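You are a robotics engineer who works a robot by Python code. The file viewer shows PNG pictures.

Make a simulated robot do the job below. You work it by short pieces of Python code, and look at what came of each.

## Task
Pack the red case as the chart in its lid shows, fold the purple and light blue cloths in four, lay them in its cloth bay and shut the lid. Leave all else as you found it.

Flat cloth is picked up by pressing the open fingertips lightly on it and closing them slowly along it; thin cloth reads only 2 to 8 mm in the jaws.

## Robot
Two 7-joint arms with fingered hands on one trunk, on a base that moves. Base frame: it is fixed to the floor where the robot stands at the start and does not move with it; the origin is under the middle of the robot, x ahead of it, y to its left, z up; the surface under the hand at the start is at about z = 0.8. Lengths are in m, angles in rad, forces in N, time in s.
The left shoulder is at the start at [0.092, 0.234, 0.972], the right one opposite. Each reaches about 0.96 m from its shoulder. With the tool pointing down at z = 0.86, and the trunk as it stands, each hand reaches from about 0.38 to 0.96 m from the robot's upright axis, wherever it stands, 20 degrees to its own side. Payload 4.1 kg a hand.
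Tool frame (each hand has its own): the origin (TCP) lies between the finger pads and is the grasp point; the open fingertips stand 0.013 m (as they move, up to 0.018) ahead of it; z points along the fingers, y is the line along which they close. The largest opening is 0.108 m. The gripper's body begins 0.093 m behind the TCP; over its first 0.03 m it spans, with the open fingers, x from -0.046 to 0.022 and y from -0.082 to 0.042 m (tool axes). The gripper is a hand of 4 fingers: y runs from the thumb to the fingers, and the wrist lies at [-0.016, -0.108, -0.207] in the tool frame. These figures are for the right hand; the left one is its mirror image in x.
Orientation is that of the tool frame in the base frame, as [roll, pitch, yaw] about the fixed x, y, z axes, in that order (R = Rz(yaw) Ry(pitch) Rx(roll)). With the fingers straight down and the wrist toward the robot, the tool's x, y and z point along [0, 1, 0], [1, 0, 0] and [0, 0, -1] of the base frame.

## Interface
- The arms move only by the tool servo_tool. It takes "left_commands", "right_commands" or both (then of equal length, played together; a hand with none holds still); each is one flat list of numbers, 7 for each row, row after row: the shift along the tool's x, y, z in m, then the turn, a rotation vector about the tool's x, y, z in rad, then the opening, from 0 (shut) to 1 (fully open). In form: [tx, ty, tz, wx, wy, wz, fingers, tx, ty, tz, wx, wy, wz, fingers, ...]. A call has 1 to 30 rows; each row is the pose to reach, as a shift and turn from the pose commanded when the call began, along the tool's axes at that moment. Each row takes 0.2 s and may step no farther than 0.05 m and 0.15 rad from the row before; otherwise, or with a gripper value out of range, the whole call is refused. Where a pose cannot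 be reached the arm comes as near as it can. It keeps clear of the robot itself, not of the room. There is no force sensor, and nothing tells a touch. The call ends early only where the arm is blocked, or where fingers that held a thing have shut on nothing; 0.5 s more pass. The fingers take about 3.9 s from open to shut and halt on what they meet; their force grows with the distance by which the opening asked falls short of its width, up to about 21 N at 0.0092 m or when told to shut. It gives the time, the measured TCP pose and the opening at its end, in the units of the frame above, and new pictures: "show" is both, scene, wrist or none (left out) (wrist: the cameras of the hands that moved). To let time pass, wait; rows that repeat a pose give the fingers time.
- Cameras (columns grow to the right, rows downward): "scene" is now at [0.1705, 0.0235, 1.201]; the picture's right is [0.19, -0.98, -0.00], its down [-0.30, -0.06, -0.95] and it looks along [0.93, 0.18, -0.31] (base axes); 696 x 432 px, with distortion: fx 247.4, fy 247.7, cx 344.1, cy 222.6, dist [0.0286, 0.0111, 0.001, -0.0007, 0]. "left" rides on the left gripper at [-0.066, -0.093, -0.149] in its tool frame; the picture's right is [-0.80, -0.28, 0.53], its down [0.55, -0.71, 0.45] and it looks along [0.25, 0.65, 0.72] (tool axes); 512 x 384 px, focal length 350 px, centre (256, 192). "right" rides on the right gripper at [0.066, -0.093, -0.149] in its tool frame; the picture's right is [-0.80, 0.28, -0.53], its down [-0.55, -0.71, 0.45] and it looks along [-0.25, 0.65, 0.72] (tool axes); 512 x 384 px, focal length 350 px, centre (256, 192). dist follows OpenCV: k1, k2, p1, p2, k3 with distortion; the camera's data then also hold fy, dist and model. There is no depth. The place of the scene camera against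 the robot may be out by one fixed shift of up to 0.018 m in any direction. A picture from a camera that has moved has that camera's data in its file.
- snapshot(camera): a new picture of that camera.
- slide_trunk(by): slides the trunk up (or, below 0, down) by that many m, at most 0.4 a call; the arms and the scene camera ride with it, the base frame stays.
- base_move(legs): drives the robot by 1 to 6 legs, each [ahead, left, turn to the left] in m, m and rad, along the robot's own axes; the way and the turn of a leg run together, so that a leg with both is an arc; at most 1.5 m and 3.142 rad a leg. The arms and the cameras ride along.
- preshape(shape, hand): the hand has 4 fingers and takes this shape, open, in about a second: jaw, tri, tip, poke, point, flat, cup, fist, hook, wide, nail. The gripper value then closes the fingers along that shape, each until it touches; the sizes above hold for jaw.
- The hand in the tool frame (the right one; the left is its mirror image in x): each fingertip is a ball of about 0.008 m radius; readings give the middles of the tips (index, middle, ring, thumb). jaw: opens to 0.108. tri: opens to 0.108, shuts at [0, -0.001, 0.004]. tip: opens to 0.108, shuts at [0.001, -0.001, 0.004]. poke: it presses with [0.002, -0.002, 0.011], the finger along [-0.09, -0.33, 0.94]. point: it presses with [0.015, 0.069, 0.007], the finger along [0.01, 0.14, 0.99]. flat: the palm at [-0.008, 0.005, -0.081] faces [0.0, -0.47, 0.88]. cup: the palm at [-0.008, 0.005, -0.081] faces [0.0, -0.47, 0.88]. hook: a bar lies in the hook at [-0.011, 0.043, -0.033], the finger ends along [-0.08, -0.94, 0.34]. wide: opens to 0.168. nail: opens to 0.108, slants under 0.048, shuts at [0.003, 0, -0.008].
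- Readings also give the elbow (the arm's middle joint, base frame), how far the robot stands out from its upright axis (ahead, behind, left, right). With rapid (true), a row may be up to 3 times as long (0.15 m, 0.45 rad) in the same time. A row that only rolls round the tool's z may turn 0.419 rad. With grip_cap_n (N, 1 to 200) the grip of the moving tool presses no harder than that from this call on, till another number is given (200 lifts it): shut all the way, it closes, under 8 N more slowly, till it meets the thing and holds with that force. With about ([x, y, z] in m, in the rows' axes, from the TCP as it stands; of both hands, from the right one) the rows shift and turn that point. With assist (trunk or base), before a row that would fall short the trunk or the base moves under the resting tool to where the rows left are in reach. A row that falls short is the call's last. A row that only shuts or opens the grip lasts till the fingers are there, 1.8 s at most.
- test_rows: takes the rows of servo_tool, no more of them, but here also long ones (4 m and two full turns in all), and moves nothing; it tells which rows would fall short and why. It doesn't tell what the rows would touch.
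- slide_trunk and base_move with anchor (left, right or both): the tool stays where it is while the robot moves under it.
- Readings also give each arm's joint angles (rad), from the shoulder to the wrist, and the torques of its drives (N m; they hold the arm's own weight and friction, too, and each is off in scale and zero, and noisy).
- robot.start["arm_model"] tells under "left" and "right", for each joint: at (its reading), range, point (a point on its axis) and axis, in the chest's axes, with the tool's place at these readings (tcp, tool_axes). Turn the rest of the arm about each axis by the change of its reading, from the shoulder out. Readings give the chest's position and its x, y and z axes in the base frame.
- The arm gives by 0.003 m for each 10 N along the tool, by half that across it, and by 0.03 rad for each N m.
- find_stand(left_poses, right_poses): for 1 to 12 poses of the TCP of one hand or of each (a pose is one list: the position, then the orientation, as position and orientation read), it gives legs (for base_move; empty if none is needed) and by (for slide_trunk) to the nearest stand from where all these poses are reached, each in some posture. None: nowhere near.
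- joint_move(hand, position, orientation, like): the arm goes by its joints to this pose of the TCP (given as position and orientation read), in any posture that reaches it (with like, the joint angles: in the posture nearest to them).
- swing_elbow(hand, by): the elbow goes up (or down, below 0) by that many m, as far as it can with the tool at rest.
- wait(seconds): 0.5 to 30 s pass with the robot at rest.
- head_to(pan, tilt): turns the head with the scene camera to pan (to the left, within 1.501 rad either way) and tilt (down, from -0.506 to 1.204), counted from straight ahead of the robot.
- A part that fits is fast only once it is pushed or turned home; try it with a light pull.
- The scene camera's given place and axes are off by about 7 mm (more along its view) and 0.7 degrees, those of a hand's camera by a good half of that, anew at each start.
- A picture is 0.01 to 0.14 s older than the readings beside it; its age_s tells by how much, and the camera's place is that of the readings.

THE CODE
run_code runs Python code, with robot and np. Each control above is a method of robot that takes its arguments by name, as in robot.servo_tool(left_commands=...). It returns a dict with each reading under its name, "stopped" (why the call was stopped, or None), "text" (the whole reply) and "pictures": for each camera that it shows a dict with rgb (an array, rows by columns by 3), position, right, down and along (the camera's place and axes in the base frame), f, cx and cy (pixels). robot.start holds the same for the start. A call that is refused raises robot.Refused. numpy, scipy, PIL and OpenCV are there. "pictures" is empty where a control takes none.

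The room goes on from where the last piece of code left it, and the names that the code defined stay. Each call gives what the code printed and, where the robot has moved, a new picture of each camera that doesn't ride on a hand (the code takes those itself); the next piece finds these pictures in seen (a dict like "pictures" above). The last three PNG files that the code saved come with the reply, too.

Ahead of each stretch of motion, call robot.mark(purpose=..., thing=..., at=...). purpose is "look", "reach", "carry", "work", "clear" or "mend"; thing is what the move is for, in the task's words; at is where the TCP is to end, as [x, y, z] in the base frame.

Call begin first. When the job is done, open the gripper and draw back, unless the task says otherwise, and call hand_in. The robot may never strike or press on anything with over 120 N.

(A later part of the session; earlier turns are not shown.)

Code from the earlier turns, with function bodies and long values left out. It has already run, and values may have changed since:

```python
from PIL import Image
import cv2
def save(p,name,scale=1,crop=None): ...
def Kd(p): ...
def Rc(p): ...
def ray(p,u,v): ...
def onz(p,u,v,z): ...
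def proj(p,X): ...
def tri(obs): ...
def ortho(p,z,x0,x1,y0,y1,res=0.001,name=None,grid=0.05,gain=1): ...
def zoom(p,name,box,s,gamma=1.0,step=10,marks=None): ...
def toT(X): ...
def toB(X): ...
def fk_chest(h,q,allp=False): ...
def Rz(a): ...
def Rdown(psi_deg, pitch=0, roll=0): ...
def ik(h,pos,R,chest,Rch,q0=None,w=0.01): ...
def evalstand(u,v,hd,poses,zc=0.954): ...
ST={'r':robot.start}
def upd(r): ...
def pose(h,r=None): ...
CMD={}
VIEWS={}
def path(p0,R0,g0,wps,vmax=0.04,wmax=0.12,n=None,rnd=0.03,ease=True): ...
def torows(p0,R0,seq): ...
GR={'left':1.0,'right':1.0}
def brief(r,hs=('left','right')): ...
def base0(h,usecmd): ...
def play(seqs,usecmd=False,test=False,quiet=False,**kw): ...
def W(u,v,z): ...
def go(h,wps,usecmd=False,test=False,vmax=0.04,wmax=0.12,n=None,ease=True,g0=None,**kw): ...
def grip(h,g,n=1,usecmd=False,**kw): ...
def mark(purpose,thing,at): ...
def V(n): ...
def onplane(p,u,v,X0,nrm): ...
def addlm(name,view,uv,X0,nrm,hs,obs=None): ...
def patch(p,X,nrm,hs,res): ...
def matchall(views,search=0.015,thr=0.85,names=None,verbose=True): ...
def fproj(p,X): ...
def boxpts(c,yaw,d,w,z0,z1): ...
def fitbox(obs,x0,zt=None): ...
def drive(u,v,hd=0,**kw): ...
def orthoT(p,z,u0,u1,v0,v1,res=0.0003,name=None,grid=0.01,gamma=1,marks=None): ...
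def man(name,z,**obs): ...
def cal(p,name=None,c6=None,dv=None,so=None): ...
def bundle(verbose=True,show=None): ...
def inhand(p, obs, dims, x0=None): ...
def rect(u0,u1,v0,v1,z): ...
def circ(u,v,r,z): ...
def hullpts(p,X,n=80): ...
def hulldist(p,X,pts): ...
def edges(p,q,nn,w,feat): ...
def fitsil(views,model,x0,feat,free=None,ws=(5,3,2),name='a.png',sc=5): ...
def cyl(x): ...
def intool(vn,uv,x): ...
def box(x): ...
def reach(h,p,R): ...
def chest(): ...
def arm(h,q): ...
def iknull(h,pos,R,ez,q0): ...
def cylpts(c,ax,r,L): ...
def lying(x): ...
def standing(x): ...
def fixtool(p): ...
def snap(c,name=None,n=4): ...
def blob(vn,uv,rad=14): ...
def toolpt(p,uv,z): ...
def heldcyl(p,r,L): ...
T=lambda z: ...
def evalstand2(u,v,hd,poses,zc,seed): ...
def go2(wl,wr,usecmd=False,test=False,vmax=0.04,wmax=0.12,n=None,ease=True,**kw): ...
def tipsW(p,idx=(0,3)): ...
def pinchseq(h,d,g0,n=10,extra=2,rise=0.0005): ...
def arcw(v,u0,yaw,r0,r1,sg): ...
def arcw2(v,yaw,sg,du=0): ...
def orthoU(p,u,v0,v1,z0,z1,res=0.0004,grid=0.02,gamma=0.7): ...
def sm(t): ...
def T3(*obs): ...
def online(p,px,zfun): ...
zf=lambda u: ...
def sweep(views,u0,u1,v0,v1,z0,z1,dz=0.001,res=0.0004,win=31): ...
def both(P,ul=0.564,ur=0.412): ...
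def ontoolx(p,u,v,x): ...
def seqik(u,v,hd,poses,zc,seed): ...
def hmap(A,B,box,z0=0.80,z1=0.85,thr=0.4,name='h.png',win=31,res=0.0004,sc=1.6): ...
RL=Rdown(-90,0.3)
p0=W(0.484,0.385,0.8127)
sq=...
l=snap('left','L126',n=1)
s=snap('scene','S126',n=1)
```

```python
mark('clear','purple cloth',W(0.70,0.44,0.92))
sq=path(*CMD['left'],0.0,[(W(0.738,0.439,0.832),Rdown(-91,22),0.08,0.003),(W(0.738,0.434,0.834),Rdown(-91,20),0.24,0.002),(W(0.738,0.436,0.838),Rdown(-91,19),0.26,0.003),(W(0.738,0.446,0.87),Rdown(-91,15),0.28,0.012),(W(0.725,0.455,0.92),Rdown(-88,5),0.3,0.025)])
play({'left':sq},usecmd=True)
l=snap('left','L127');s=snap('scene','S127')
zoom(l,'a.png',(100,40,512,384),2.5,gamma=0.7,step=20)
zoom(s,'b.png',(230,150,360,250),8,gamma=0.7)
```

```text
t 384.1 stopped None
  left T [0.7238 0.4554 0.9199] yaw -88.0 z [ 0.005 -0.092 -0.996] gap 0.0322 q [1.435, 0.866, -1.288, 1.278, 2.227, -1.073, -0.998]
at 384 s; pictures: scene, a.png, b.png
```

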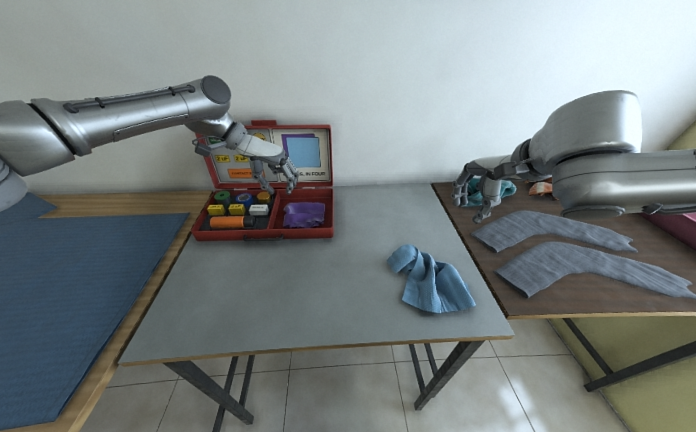

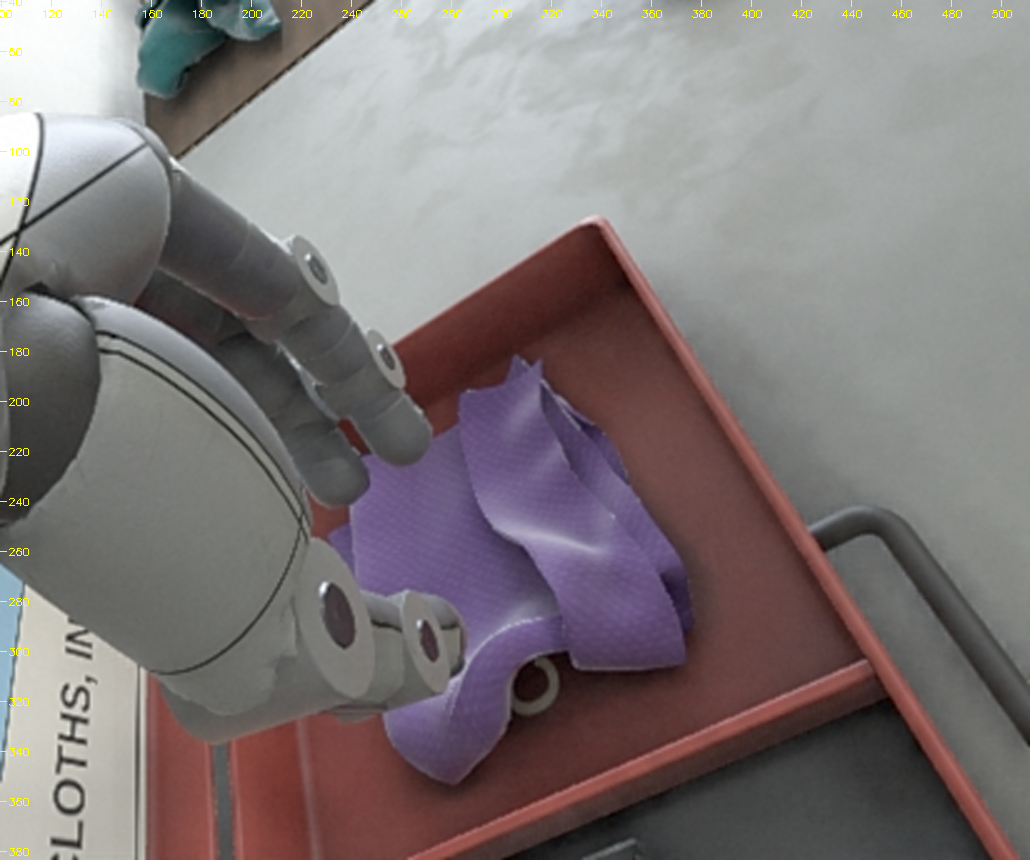

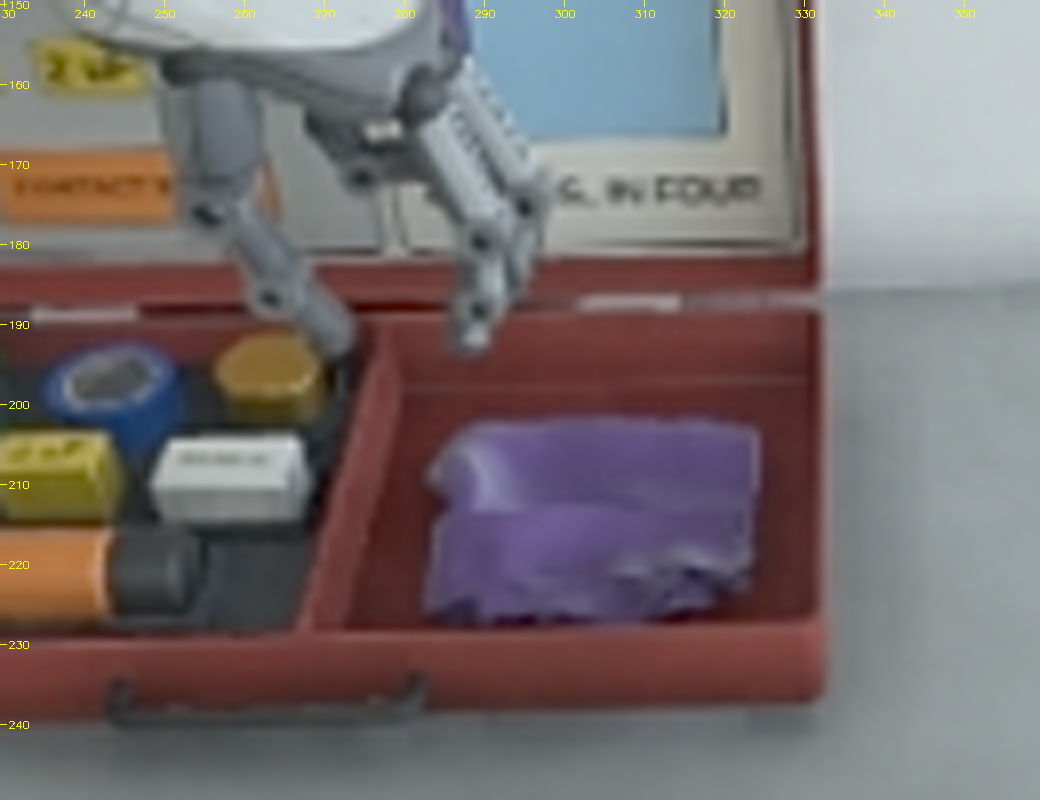

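```python
a=orthoT(l,0.815,0.64,0.85,0.30,0.51,res=0.0003,grid=0.01,gamma=0.7)
b=orthoT(s,0.815,0.64,0.85,0.30,0.51,res=0.0003,grid=0.01,gamma=0.7)
Image.fromarray(np.hstack([a,b])).save('o.png')
for n,(pl,ps) in {'crease near':((373,305),(283,224)),'crease far':((281,353),(283,208.5)),'ridge mid':((296,249),(297,212.5)),'corner':((305,181),(323,219))}.items():
    print(n,end=' ');T3((l,*pl),(s,*ps))
```

```text
crease near [0.7012 0.4604 0.8071] [[np.float64(-3.3), np.float64(-1.8)], [np.float64(-0.6), np.float64(0.6)]]
crease far [0.7781 0.4668 0.8078] [[np.float64(2.8), np.float64(1.4)], [np.float64(0.4), np.float64(-0.6)]]
ridge mid [0.726  0.4133 0.8365] [[np.float64(6.2), np.float64(2.5)], [np.float64(0.9), np.float64(-1.5)]]
corner [0.7024 0.3393 0.8238] [[np.float64(1.1), np.float64(0.4)], [np.float64(0.2), np.float64(-0.3)]]
at 384 s; pictures: o.png
```

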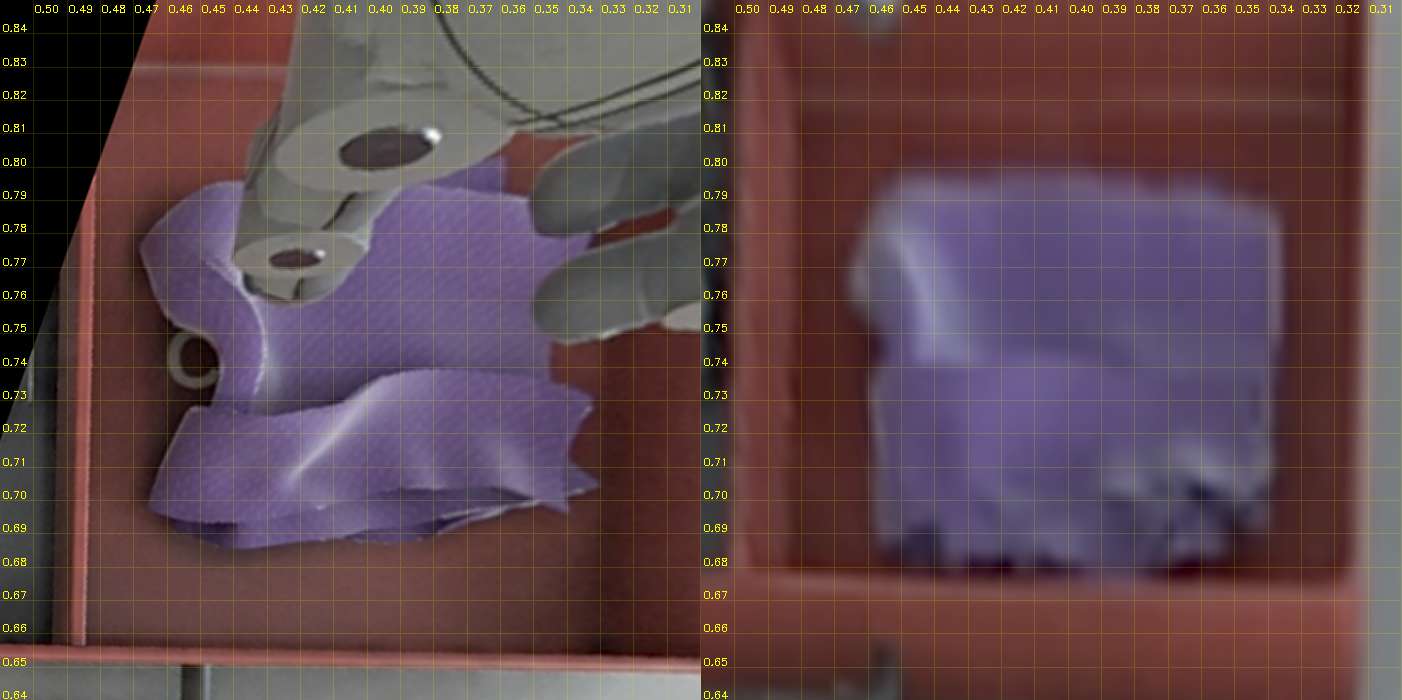

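```python
zoom(V('R121'),'a.png',(60,80,260,310),4.5,gamma=0.9,step=10)
zoom(V('L121'),'b.png',(140,0,290,140),6.5,gamma=0.9,step=10)
zoom(V('S127'),'c.png',(375,235,490,325),9,gamma=0.9,step=10)
```

```text
at 384 s; pictures: a.png, b.png, c.png
```

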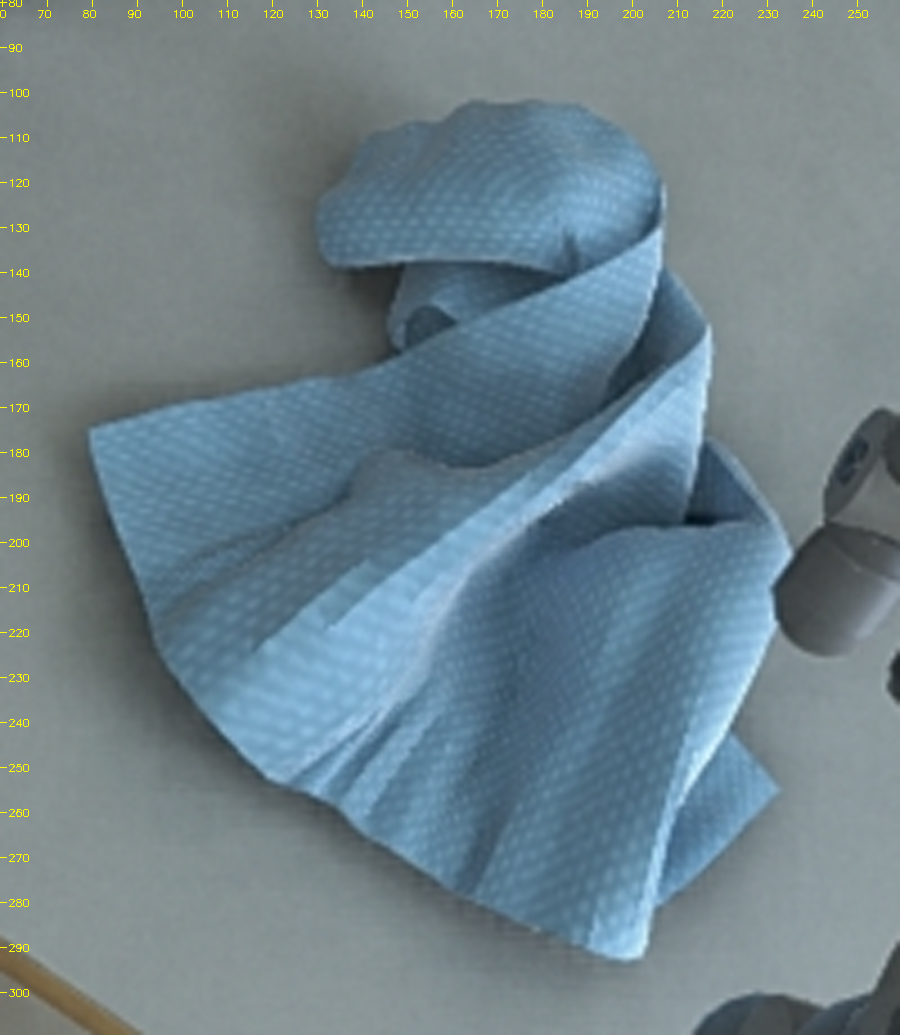

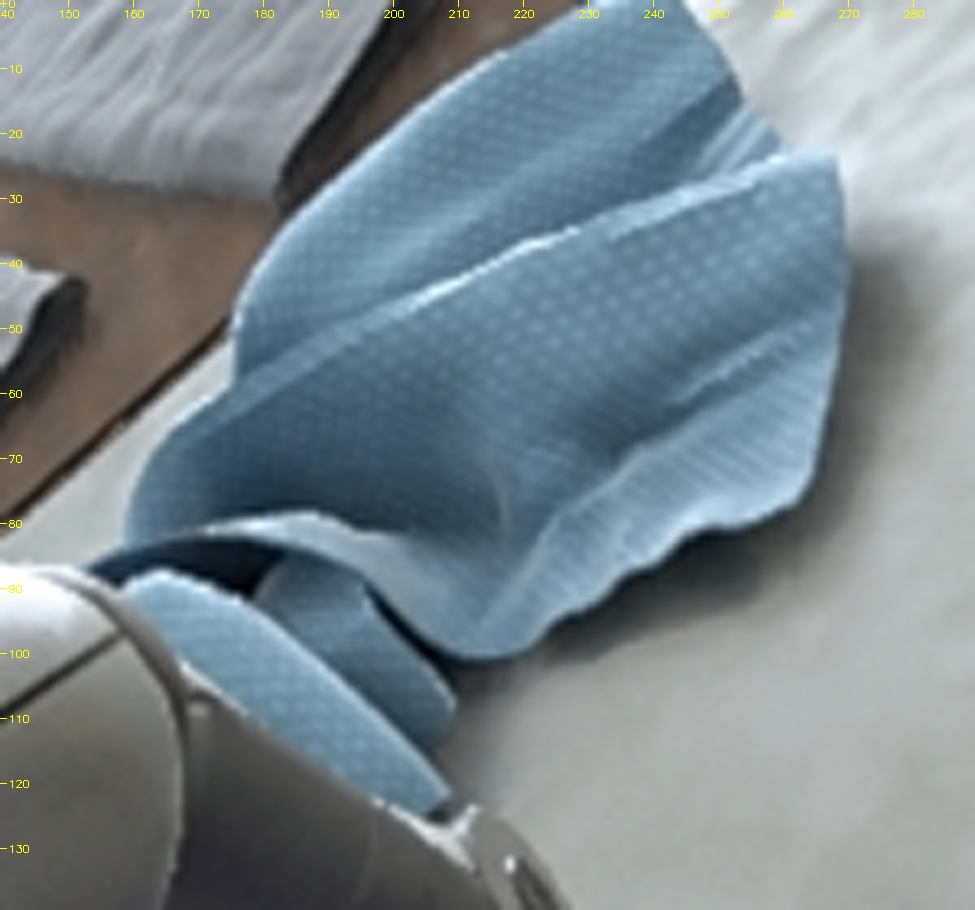

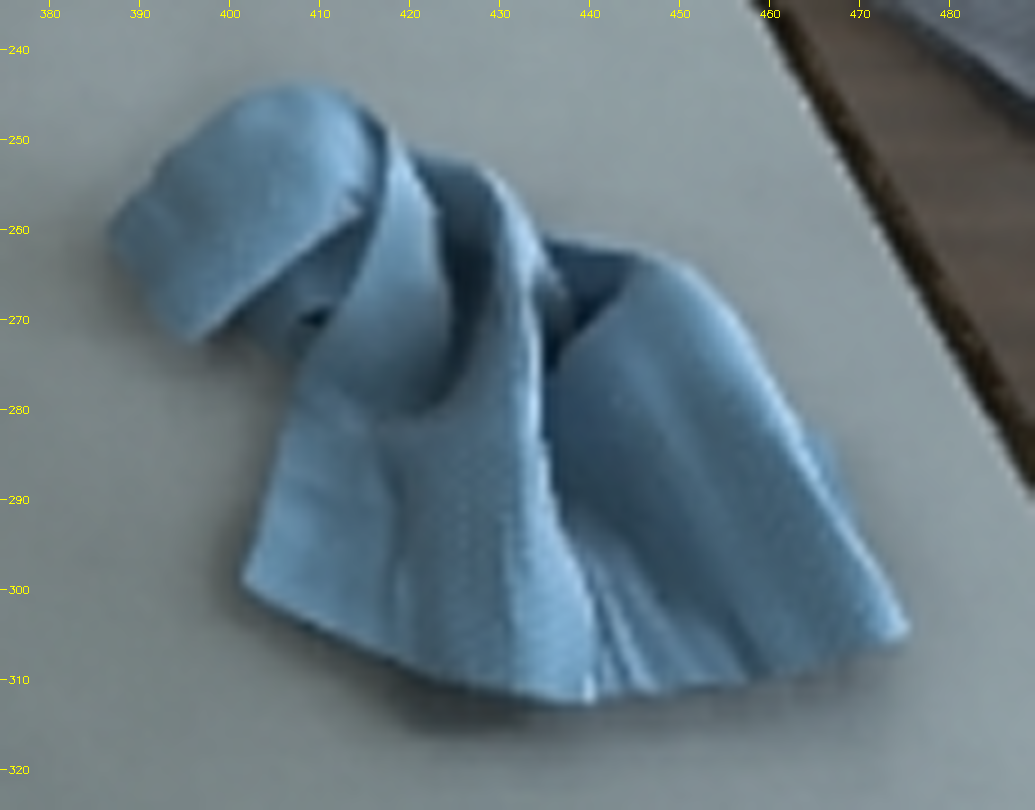

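```python
R1,L1,S1=V('R121'),V('L121'),V('S127')
def T3q(n,*o):
    X,e=tri(list(o));print(n,np.round(toT(X),4),np.round(e,1).tolist());return X
A_=T3q('A',(R1,79.5,175),(S1,401.5,299),(L1,262.5,76))
T3q('A2',(R1,79.5,175),(L1,262.5,76))
B_=T3q('B',(R1,201,292),(S1,475,304.5))
T3q('tent',(R1,120,253),(S1,440,312),(L1,267.5,24))
T3q('flap1',(R1,133,138),(S1,395.5,272.5))
for z in (0.803,0.81,0.82): print('C',z,toT(onz(R1,232,254.5,z)))
# views that see the blue cloth's right corner
c=W(0.47,0.02,0.81)
for k,p in VIEWS.items():
    if (c-p['position'])@p['along']>0.05:
        uv=proj(p,np.array([c]))[0];h,w=p['rgb'].shape[:2]
        if 20<uv[0]<w-20 and 20<uv[1]<h-20 and not k.startswith('S'): print(k,uv.round(),toT(p['position']).round(2),end=' | ')
```

```text
A [0.4437 0.1656 0.8098] [[0.5, 2.1], [-1.0, -0.6], [0.0, -0.9]]
A2 [0.4445 0.1672 0.8102] [[-0.3, 0.2], [-0.3, 0.1]]
B [0.4141 0.0197 0.8304] [[-1.4, 2.5], [-0.5, -1.2]]
tent [0.4084 0.0926 0.8121] [[1.5, 2.1], [-1.4, -0.4], [0.1, -1.0]]
flap1 [0.5144 0.162  0.8096] [[-0.8, 0.8], [0.0, -0.5]]
C 0.803 [0.4843 0.005  0.803 ]
C 0.81 [0.4798 0.0069 0.81  ]
C 0.82 [0.4733 0.0097 0.82  ]
L81 [323.  69.] [0.43 0.63 1.29] | L82 [323.  69.] [0.43 0.63 1.29] | L89 [343.  87.] [0.54 0.48 1.23] | R115 [397. 300.] [0.26 0.35 1.14] | R116 [440. 254.] [0.26 0.34 1.13] | L121 [216.  37.] [0.42 0.48 1.02] | R121 [224. 254.] [0.28 0.09 1.11] | L122 [216.  39.] [0.42 0.48 1.02] |
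at 384 s; pictures: none, as the robot has not moved
```

```python
T3q('tent',(R1,120,253),(L1,267.5,24))
c=W(0.48,0.07,0.815)
ims=[]
sv=[(k,toT(p['position']).round(2)) for k,p in VIEWS.items() if k.startswith('S')]
seenp=[];
for k,q in sv:
    if all(np.linalg.norm(q-x)>0.04 for x in seenp): seenp.append(q);print(k,q,end=' | ')
def crop(k,c,rad=0.13,size=520,gamma=0.9):
    p=V(k);uv=proj(p,np.array([c]))[0];d=(c-p['position'])@p['along'];f=p['f'] if 'f' in p else 247
    rr=rad*f/d;M=np.array([[size/2/rr,0,size/2-uv[0]*size/2/rr],[0,size/2/rr,size/2-uv[1]*size/2/rr]])
    im=cv2.warpAffine(p['rgb'],M,(size,size),flags=cv2.INTER_CUBIC);im=((im/255.)**gamma*255).astype(np.uint8);cv2.putText(im,k,(5,15),0,0.5,(255,255,0),1);return im
Image.fromarray(np.vstack([np.hstack([crop(k,c) for k in ['R115','R116','L89']]),np.hstack([crop(k,c) for k in ['S121','L122','R122']])])).save('a.png')
_=hmap(R1,V('R116'),(0.39,0.62,-0.02,0.20),0.798,0.87,sc=1.4)
```

```text
tent [0.4091 0.0947 0.8123] [[0.1, -0.1], [0.1, -0.0]]
S2 [0.14 0.06 1.15] | S0 [0.14 0.09 1.2 ] | S4 [0.15 0.06 1.29] | S5 [0.19 0.19 1.29] | S39 [0.13 0.31 1.33] | S55 [0.08 0.31 1.33] | S109 [-0.03  0.33  1.33] |
at 384 s; pictures: a.png, h.png
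```

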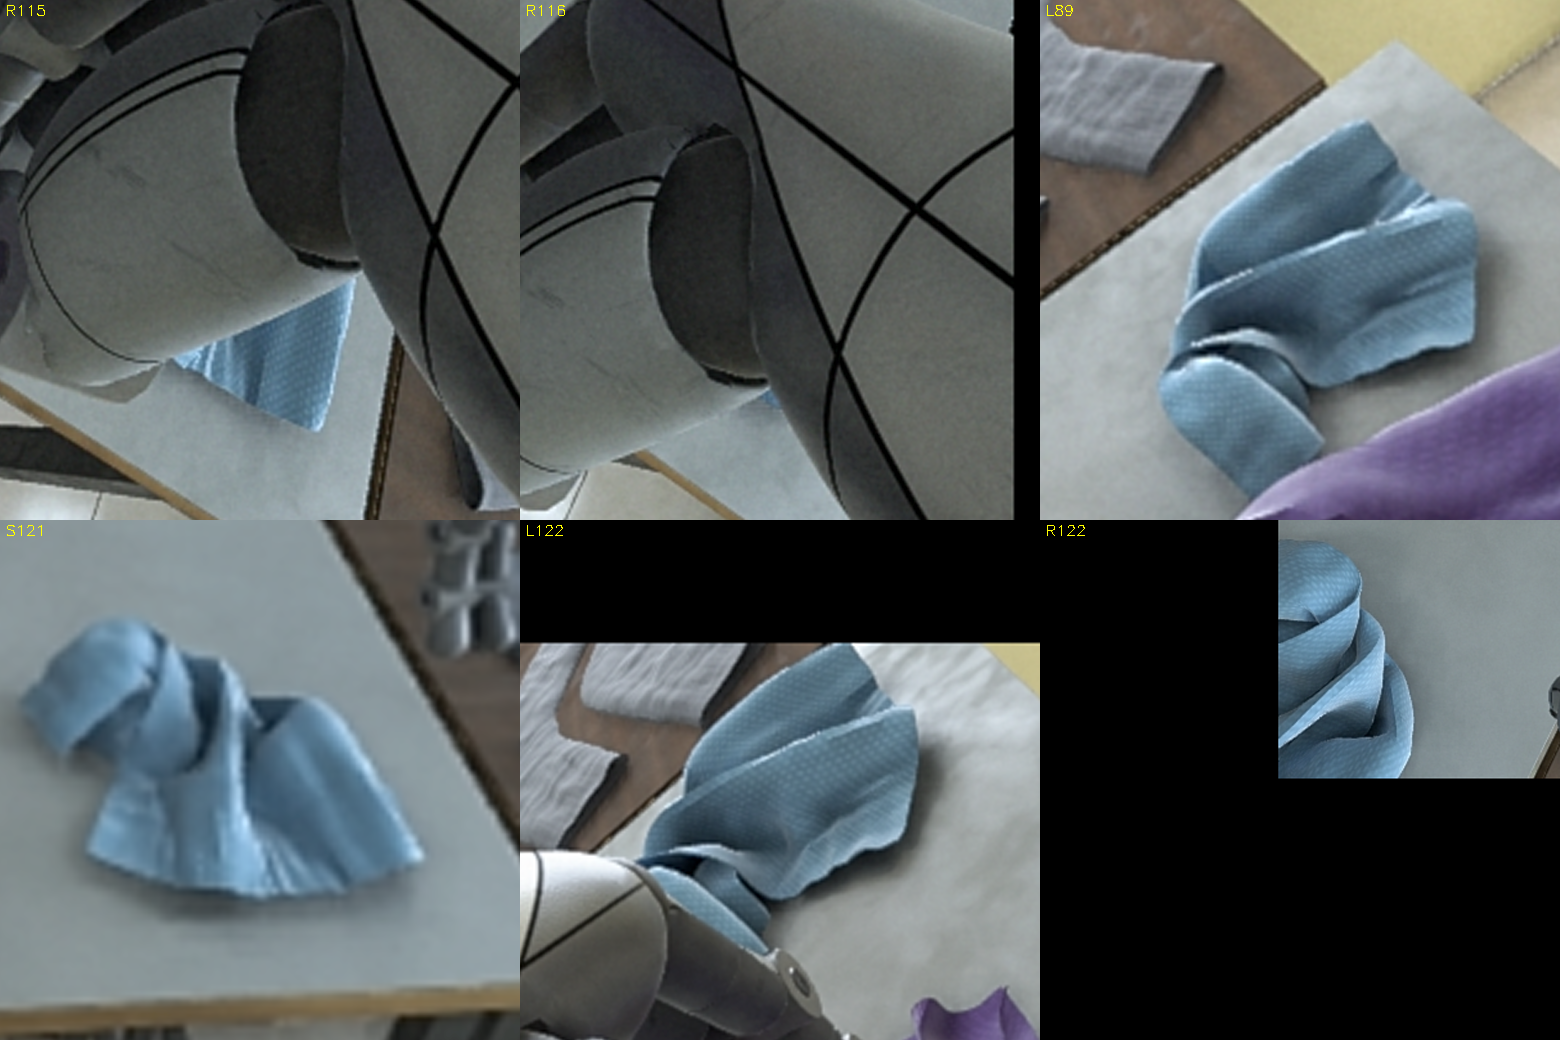

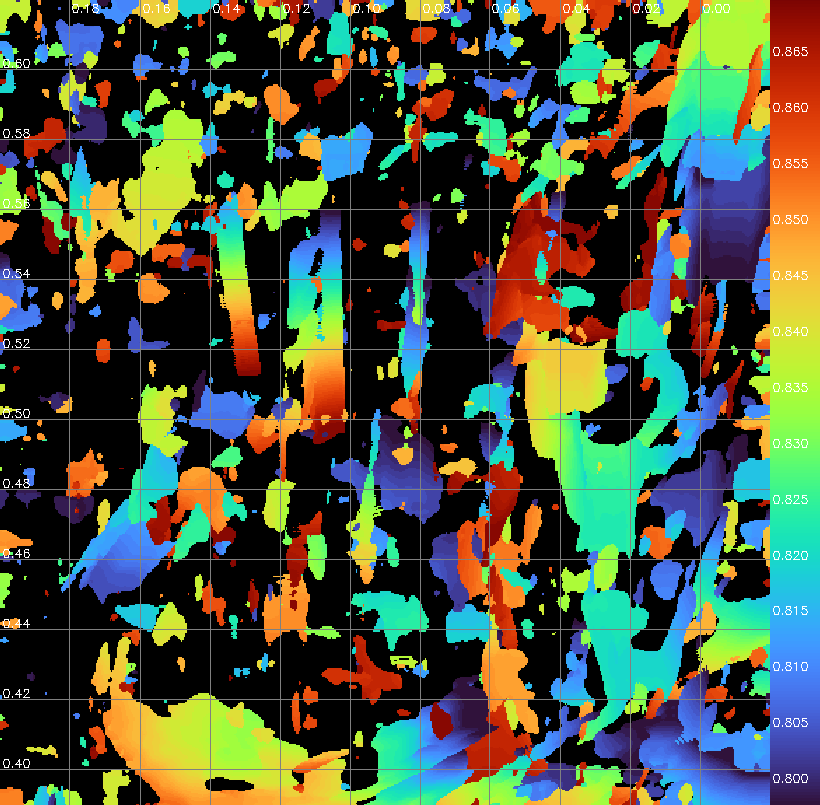

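```python
def uncrop(k,c,x,y,rad=0.13,size=520):
    p=V(k);uv=proj(p,np.array([c]))[0];d=(c-p['position'])@p['along'];f=p['f'];rr=rad*f/d
    return (p,uv[0]+(x-size/2)*2*rr/size,uv[1]+(y-size/2)*2*rr/size)
T3q('B',(R1,201,292),uncrop('R115',c,318,430),uncrop('L89',c,328,121))
T3q('A',(R1,79.5,175),uncrop('L89',c,434,342),(L1,262.5,76))
Image.fromarray(np.vstack([np.hstack([crop(k,c) for k in ['S2','S0','S4']]),np.hstack([crop(k,c) for k in ['S5','L81','L89']])])).save('a.png')
_=hmap(R1,V('L89'),(0.39,0.62,-0.02,0.20),0.798,0.87,sc=1.4)
```

```text
B [0.4163 0.0214 0.8249] [[-4.3, 0.9], [-0.4, 0.5], [-2.8, -0.5]]
A [0.4449 0.1676 0.8096] [[-0.5, 0.0], [-0.1, -0.6], [-0.2, 0.9]]
at 384 s; pictures: a.png, h.png
```

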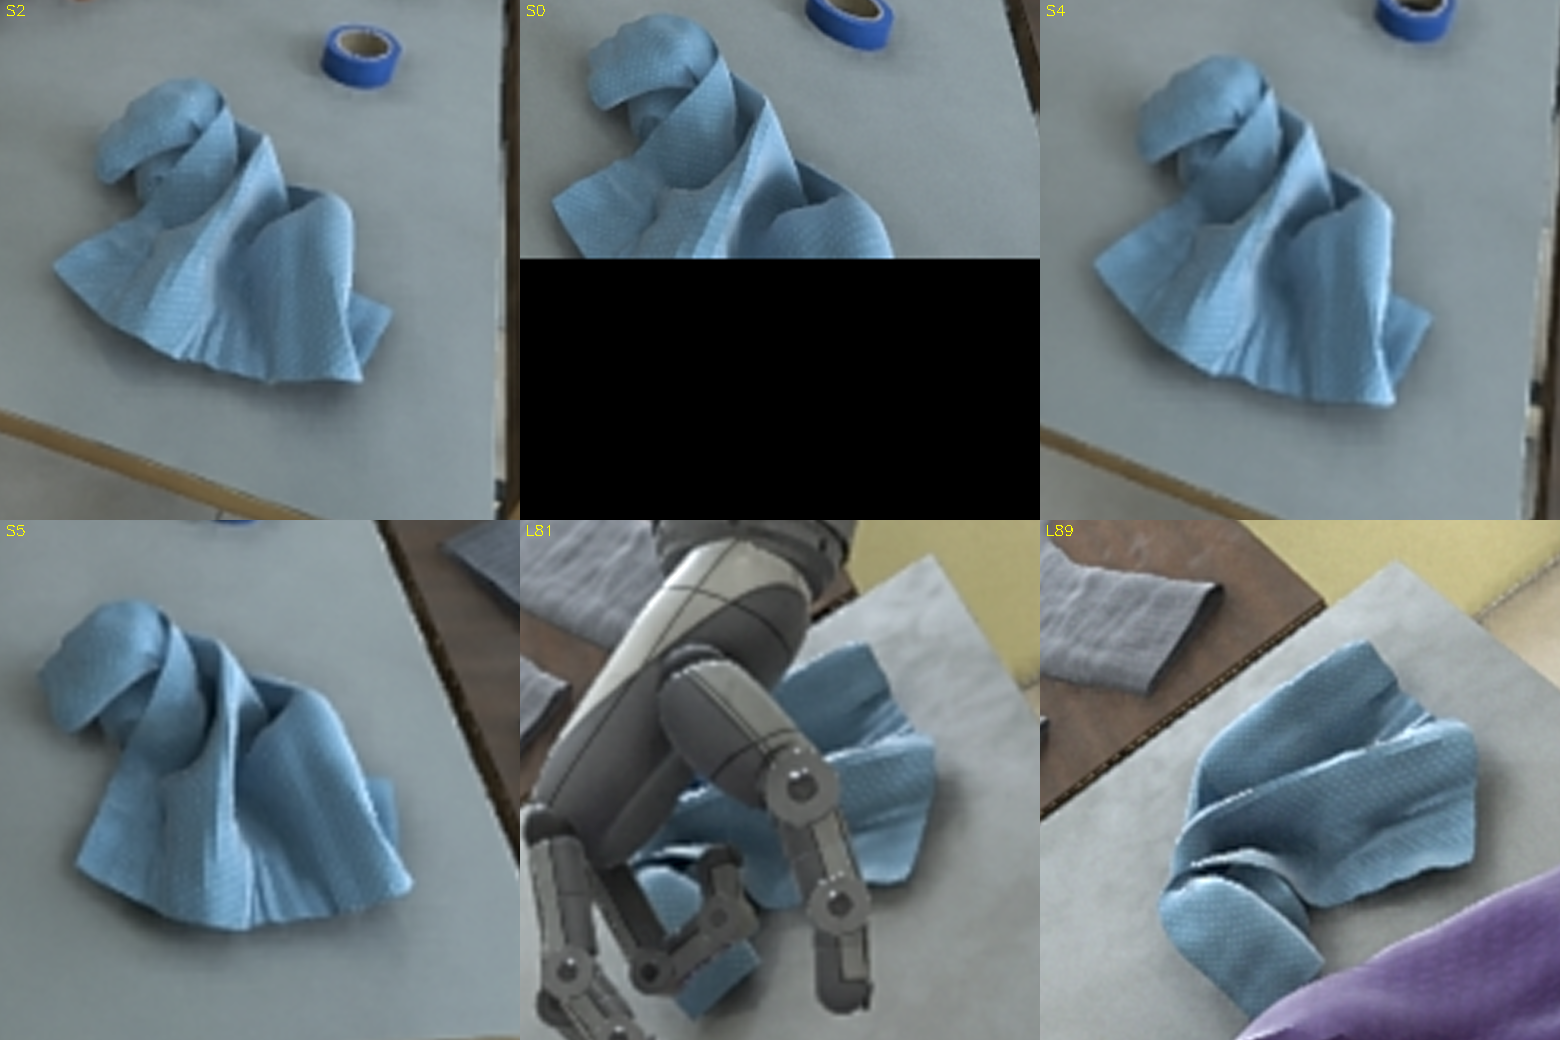

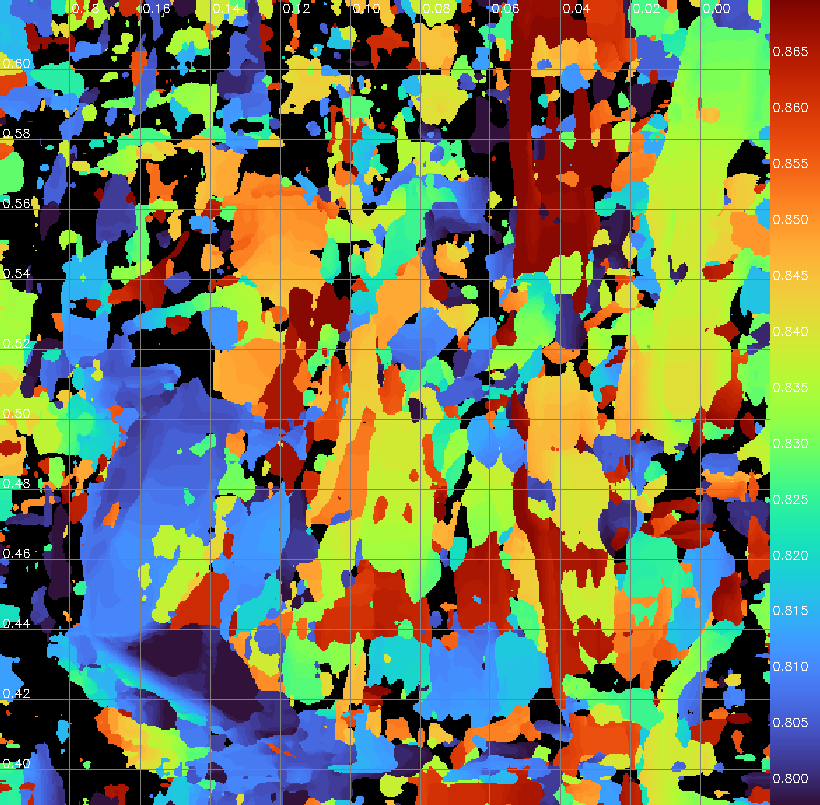

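```python
mark('work','purple cloth',W(0.716,0.392,0.8245))
RL=Rdown(-90)
sq=path(*pose('left'),GR['left'],[(W(0.748,0.40,0.868),RL,0.42,0.03),(W(0.742,0.393,0.842),RL,0.42,0.012),(W(0.728,0.392,0.829),RL,0.42,0.007),(W(0.716,0.392,0.8235),RL,0.42,0.005)])
sq+=[sq[-1]]
play({'left':sq})
mark('clear','purple cloth',W(0.70,0.42,0.90))
go('left',[(W(0.716,0.394,0.85),RL,0.42,0.015),(W(0.70,0.42,0.905),Rdown(-75),0.42,0.03)],usecmd=True)
l=snap('left','L128');s=snap('scene','S128')
zoom(l,'a.png',(100,40,512,384),2.5,gamma=0.7,step=20)
zoom(s,'b.png',(230,150,360,250),8,gamma=0.7)
```

```text
t 386.9 stopped None
  left T [0.716  0.3923 0.8235] yaw -89.8 z [-0.002  0.002 -1.   ] gap 0.0456 q [1.389, 0.689, -1.388, 1.248, 2.093, -0.958, -0.942]
t 388.6 stopped None
  left T [0.6998 0.4202 0.9051] yaw -74.9 z [-0.002  0.006 -1.   ] gap 0.0456 q [1.543, 0.904, -1.518, 1.559, 2.026, -0.777, -0.517]
at 389 s; pictures: scene, a.png, b.png
```

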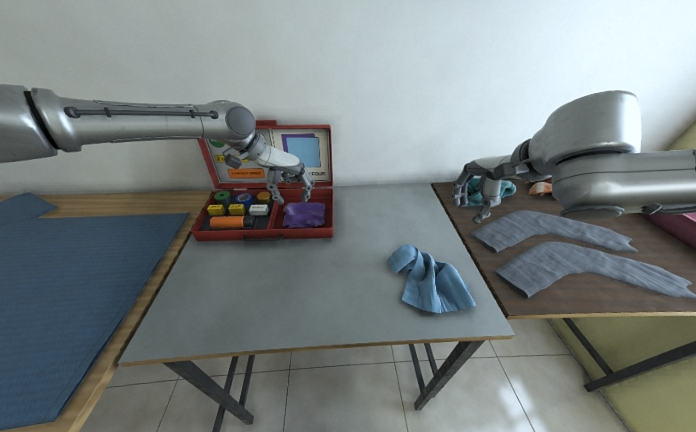

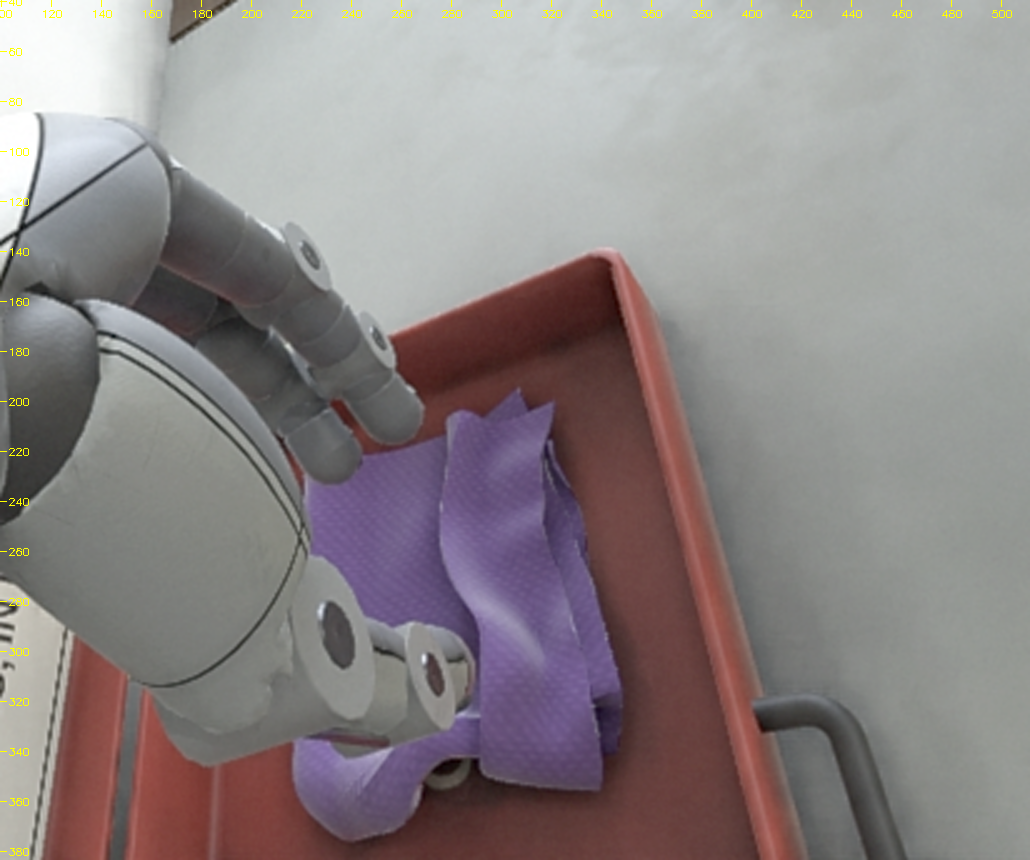

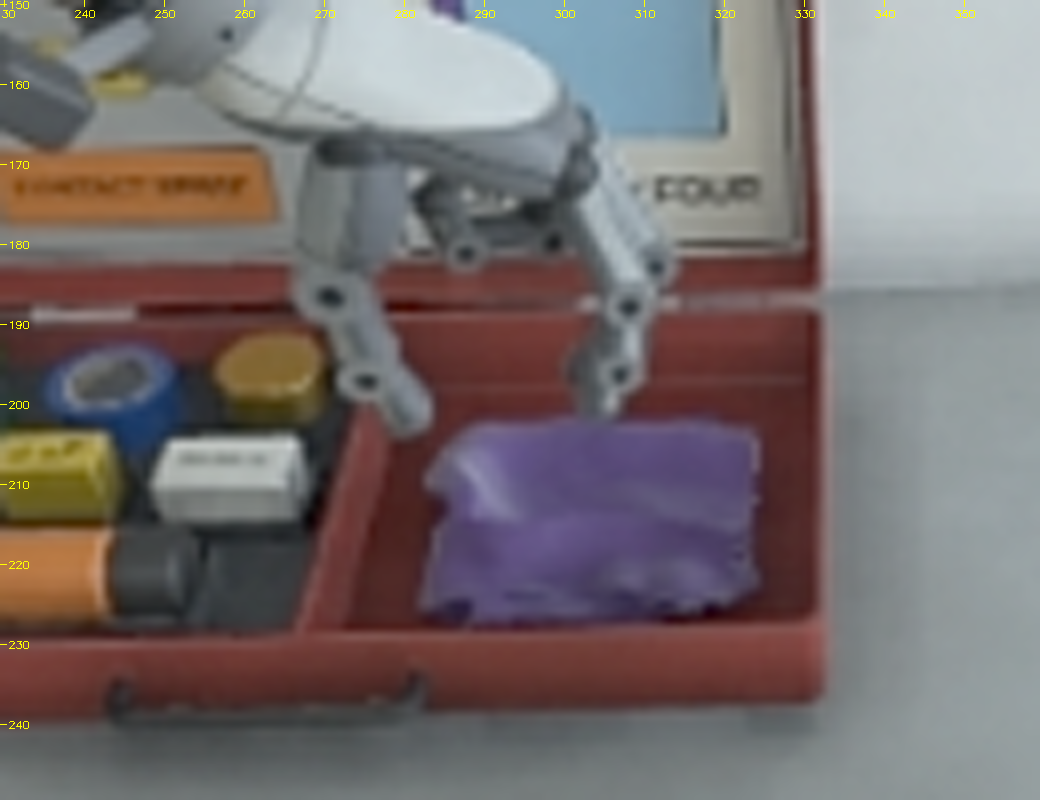

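```python
mark('reach','light blue cloth',W(0.44,0.15,0.87))
r=drive(-0.21,0.15,0)
for h in('left','right'): CMD[h]=pose(h)
brief(r)
wl=[(W(0.46,0.20,0.895),Rdown(-45,0),0.45),(W(0.432,0.17,0.875),Rdown(-22,0),0.5)]
wr=[(W(0.41,-0.08,0.92),Rdown(35,10),0.3),(W(0.445,-0.03,0.865),Rdown(55,12),0.2)]
t=go2(wl,wr,test=True)
```

```text
stopped None base [-0.2087  0.1505  0.    ] 0.3347021479138486
t 391.1 stopped None
  left T [0.4976 0.2618 0.9045] yaw -74.3 z [-0.004  0.006 -1.   ] gap 0.0456 q [1.543, 0.902, -1.517, 1.557, 2.028, -0.78, -0.52]
  right T [ 0.3648 -0.1384  0.9647] yaw 8.7 z [-0.001  0.002 -1.   ] gap 0.0425 q [1.499, 1.559, -1.609, 2.379, 0.958, -0.942, 1.267]
10 rows: every row is in reach
left fingertips at the last pose, as now bent (base frame): [[0.477, -0.055, 0.871], [0.491, -0.042, 0.871], [0.477, -0.003, 0.935], [0.444, -0.003, 0.872]]
right fingertips at the last pose, as now bent (base frame): [[0.412, -0.192, 0.867], [0.421, -0.208, 0.867], [0.388, -0.247, 0.923], [0.367, -0.23, 0.856]]
at 391 s; pictures: scene
```

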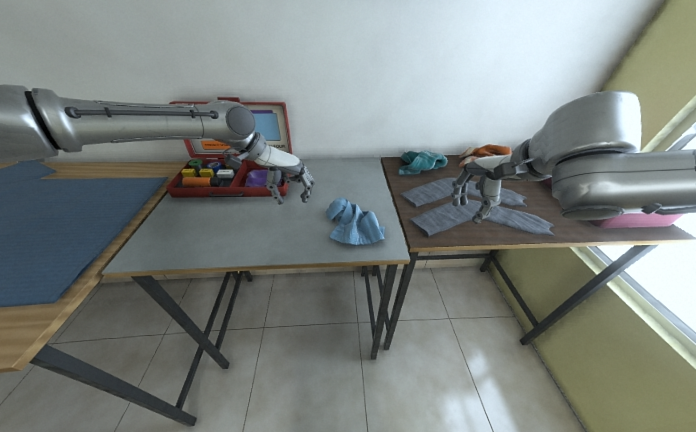

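```python
go2(wl,wr)
l=snap('left','L129');r=snap('right','R129');s=snap('scene','S129')
zoom(l,'a.png',(150,40,512,384),2.7,gamma=0.9,step=20)
zoom(r,'b.png',(0,40,362,384),2.7,gamma=0.9,step=20)
```

```text
t 393.6 stopped None
  left T [0.4313 0.1698 0.8755] yaw -22.1 z [-0.    -0.002 -1.   ] gap 0.0536 q [1.583, 0.798, -1.749, 2.011, 0.784, -0.939, 1.518]
  right T [ 0.4458 -0.0306  0.8654] yaw 55.0 z [ 0.12   0.172 -0.978] gap 0.0223 q [1.529, 1.22, -1.916, 1.977, 1.127, -0.126, 0.464]
at 394 s; pictures: scene, a.png, b.png
```

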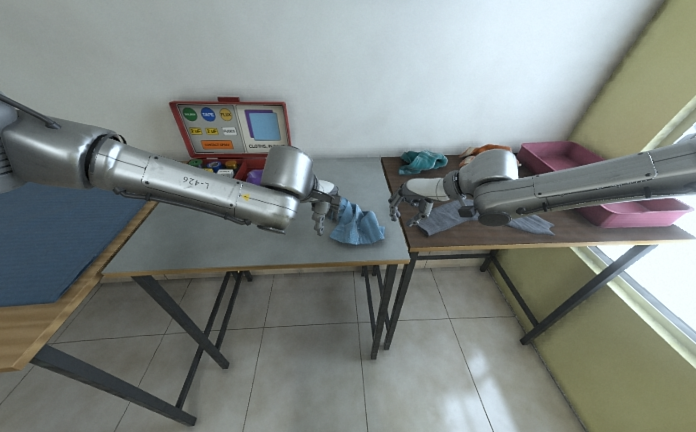

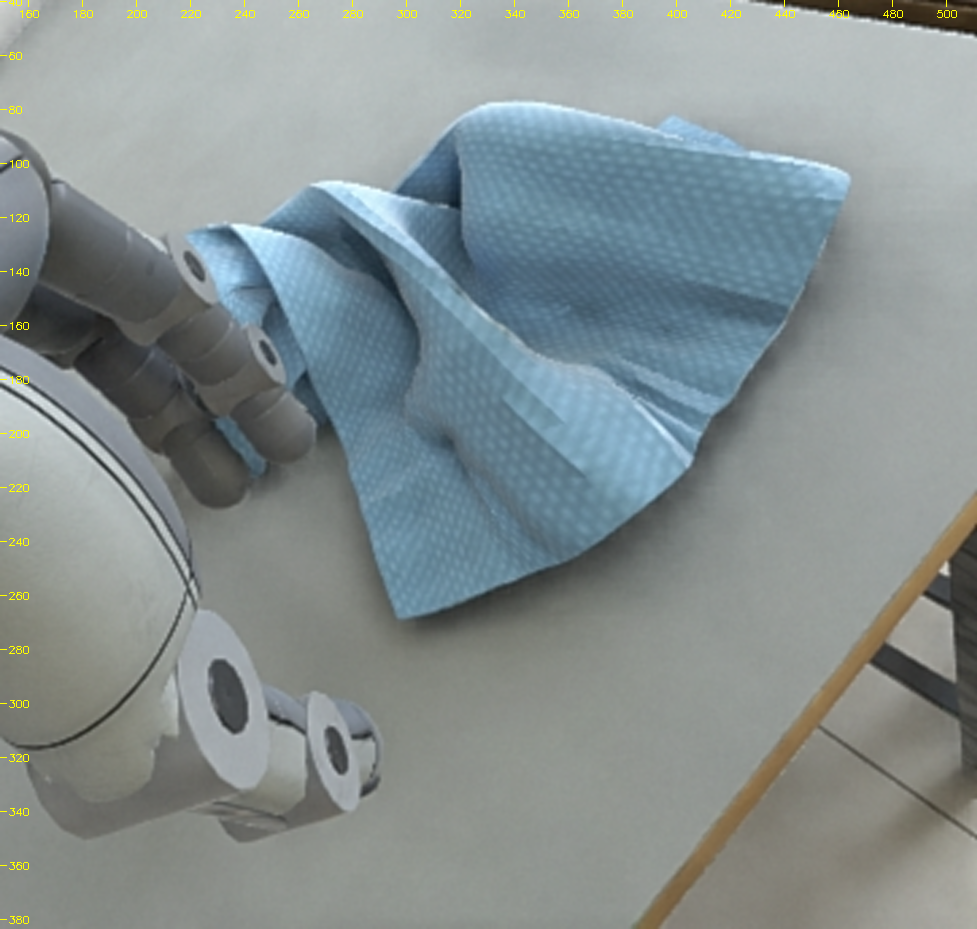

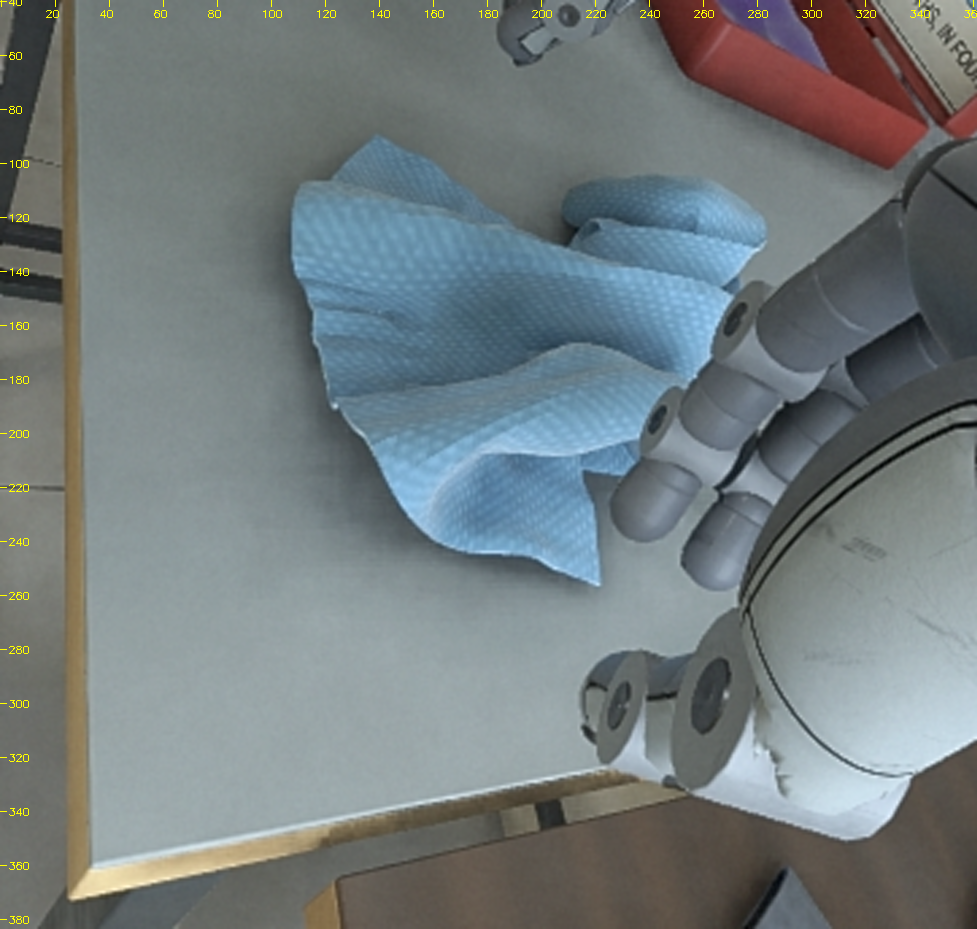

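```python
L9,R9=V('L129'),V('R129')
C_=T3q('C',(R9,221.5,255.8),(R1,232,254.5),(L9,397.5,82.5))
T3q('C b',(R9,221.5,255.8),(R1,232,254.5))
A_=T3q('A',(R9,139.5,90),(L9,297,268.5),(R1,79.5,175))
T3q('tent',(R9,109,135),(L9,405.5,211))
T3q('valley',(R9,123,189),(L9,440,157))
T3q('B',(R9,158,235),(L9,463.5,105),(R1,201,292))
# trace edge: match R129 edge points to the L129 edge polyline
eL=np.array([(297,268.5),(330,257),(360,247),(385,229),(405.5,211),(410,198),(420,187),(440,157),(452,135),(463.5,107)],float)
eR=np.array([(139.5,90),(130,99),(122,107),(110,109),(108,122),(109,137),(115,152),(117,166),(123,189),(133,200),(141,212),(150,227),(158,236),(170,243),(193,245),(221.5,255.8)],float)
def dense(e,n=200):
    d=np.r_[0,np.cumsum(np.linalg.norm(np.diff(e,axis=0),axis=1))];t=np.linspace(0,d[-1],n);return np.c_[np.interp(t,d,e[:,0]),np.interp(t,d,e[:,1])]
eR1=np.array([(79.5,175),(88,200),(96,225),(108,240),(120,253),(130,256),(141,265),(165,279),(185,288),(201,292),(206,280),(232,254.5)],float)
DL=dense(eL);DR1=dense(eR1);pts=[]
for q in eR:
    zs=np.arange(0.802,0.85,0.0005);P=np.array([onz(R9,*q,z) for z in zs])
    d1=np.array([np.linalg.norm(DL-u,axis=1).min() for u in proj(L9,P)]);d2=np.array([np.linalg.norm(DR1-u,axis=1).min() for u in proj(R1,P)])
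    k=np.argmin(d2+np.minimum(d1,6));pts.append(P[k]);print(q,toT(P[k]).round(4),round(d1[k],1),round(d2[k],1))
pts=np.array(pts);print(np.linalg.norm(np.diff(pts,axis=0),axis=1).sum())
```

```text
C [0.4827 0.0053 0.8049] [[0.7, -0.3], [0.0, 0.4], [0.1, 0.5]]
C b [0.483  0.0055 0.8043] [[0.5, -0.1], [-0.3, 0.2]]
A [0.4447 0.1672 0.8098] [[0.2, -0.0], [-0.2, -0.1], [-0.2, 0.2]]
tent [0.4074 0.0951 0.8163] [[-0.3, 0.0], [-0.3, -0.2]]
valley [0.4137 0.0522 0.8115] [[0.5, -0.1], [0.4, 0.3]]
B [0.425  0.0148 0.8153] [[-6.0, 0.3], [-4.4, -1.2], [1.7, -0.1]]
[139.5  90. ] [0.4441 0.1662 0.8105] 0.6 0.1
[130.  99.] [0.4334 0.1505 0.81  ] 0.6 0.5
[122. 107.] [0.4251 0.138  0.8095] 0.7 0.4
[110. 109.] [0.4086 0.1158 0.8225] 0.7 0.8
[108. 122.] [0.4032 0.0957 0.8275] 0.6 0.4
[109. 137.] [0.4087 0.0962 0.8135] 0.1 0.1
[115. 152.] [0.4084 0.0767 0.8195] 0.1 0.4
[117. 166.] [0.4152 0.078  0.8045] 0.0 0.1
[123. 189.] [0.4169 0.0581 0.804 ] 0.6 0.2
[133. 200.] [0.4134 0.0358 0.822 ] 0.4 0.5
[141. 212.] [0.4158 0.0254 0.8245] 0.6 0.8
[150. 227.] [0.4219 0.0175 0.8205] 5.0 0.4
[158. 236.] [0.4305 0.0161 0.8125] 12.7 0.1
[170. 243.] [0.4425 0.0154 0.805 ] 25.2 0.2
[193. 245.] [0.4576 0.012  0.8085] 45.3 0.2
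[221.5 255.8] [0.4828 0.0056 0.804 ] 69.7 0.4
0.27679804359675375
at 394 s; pictures: none, as the robot has not moved
```

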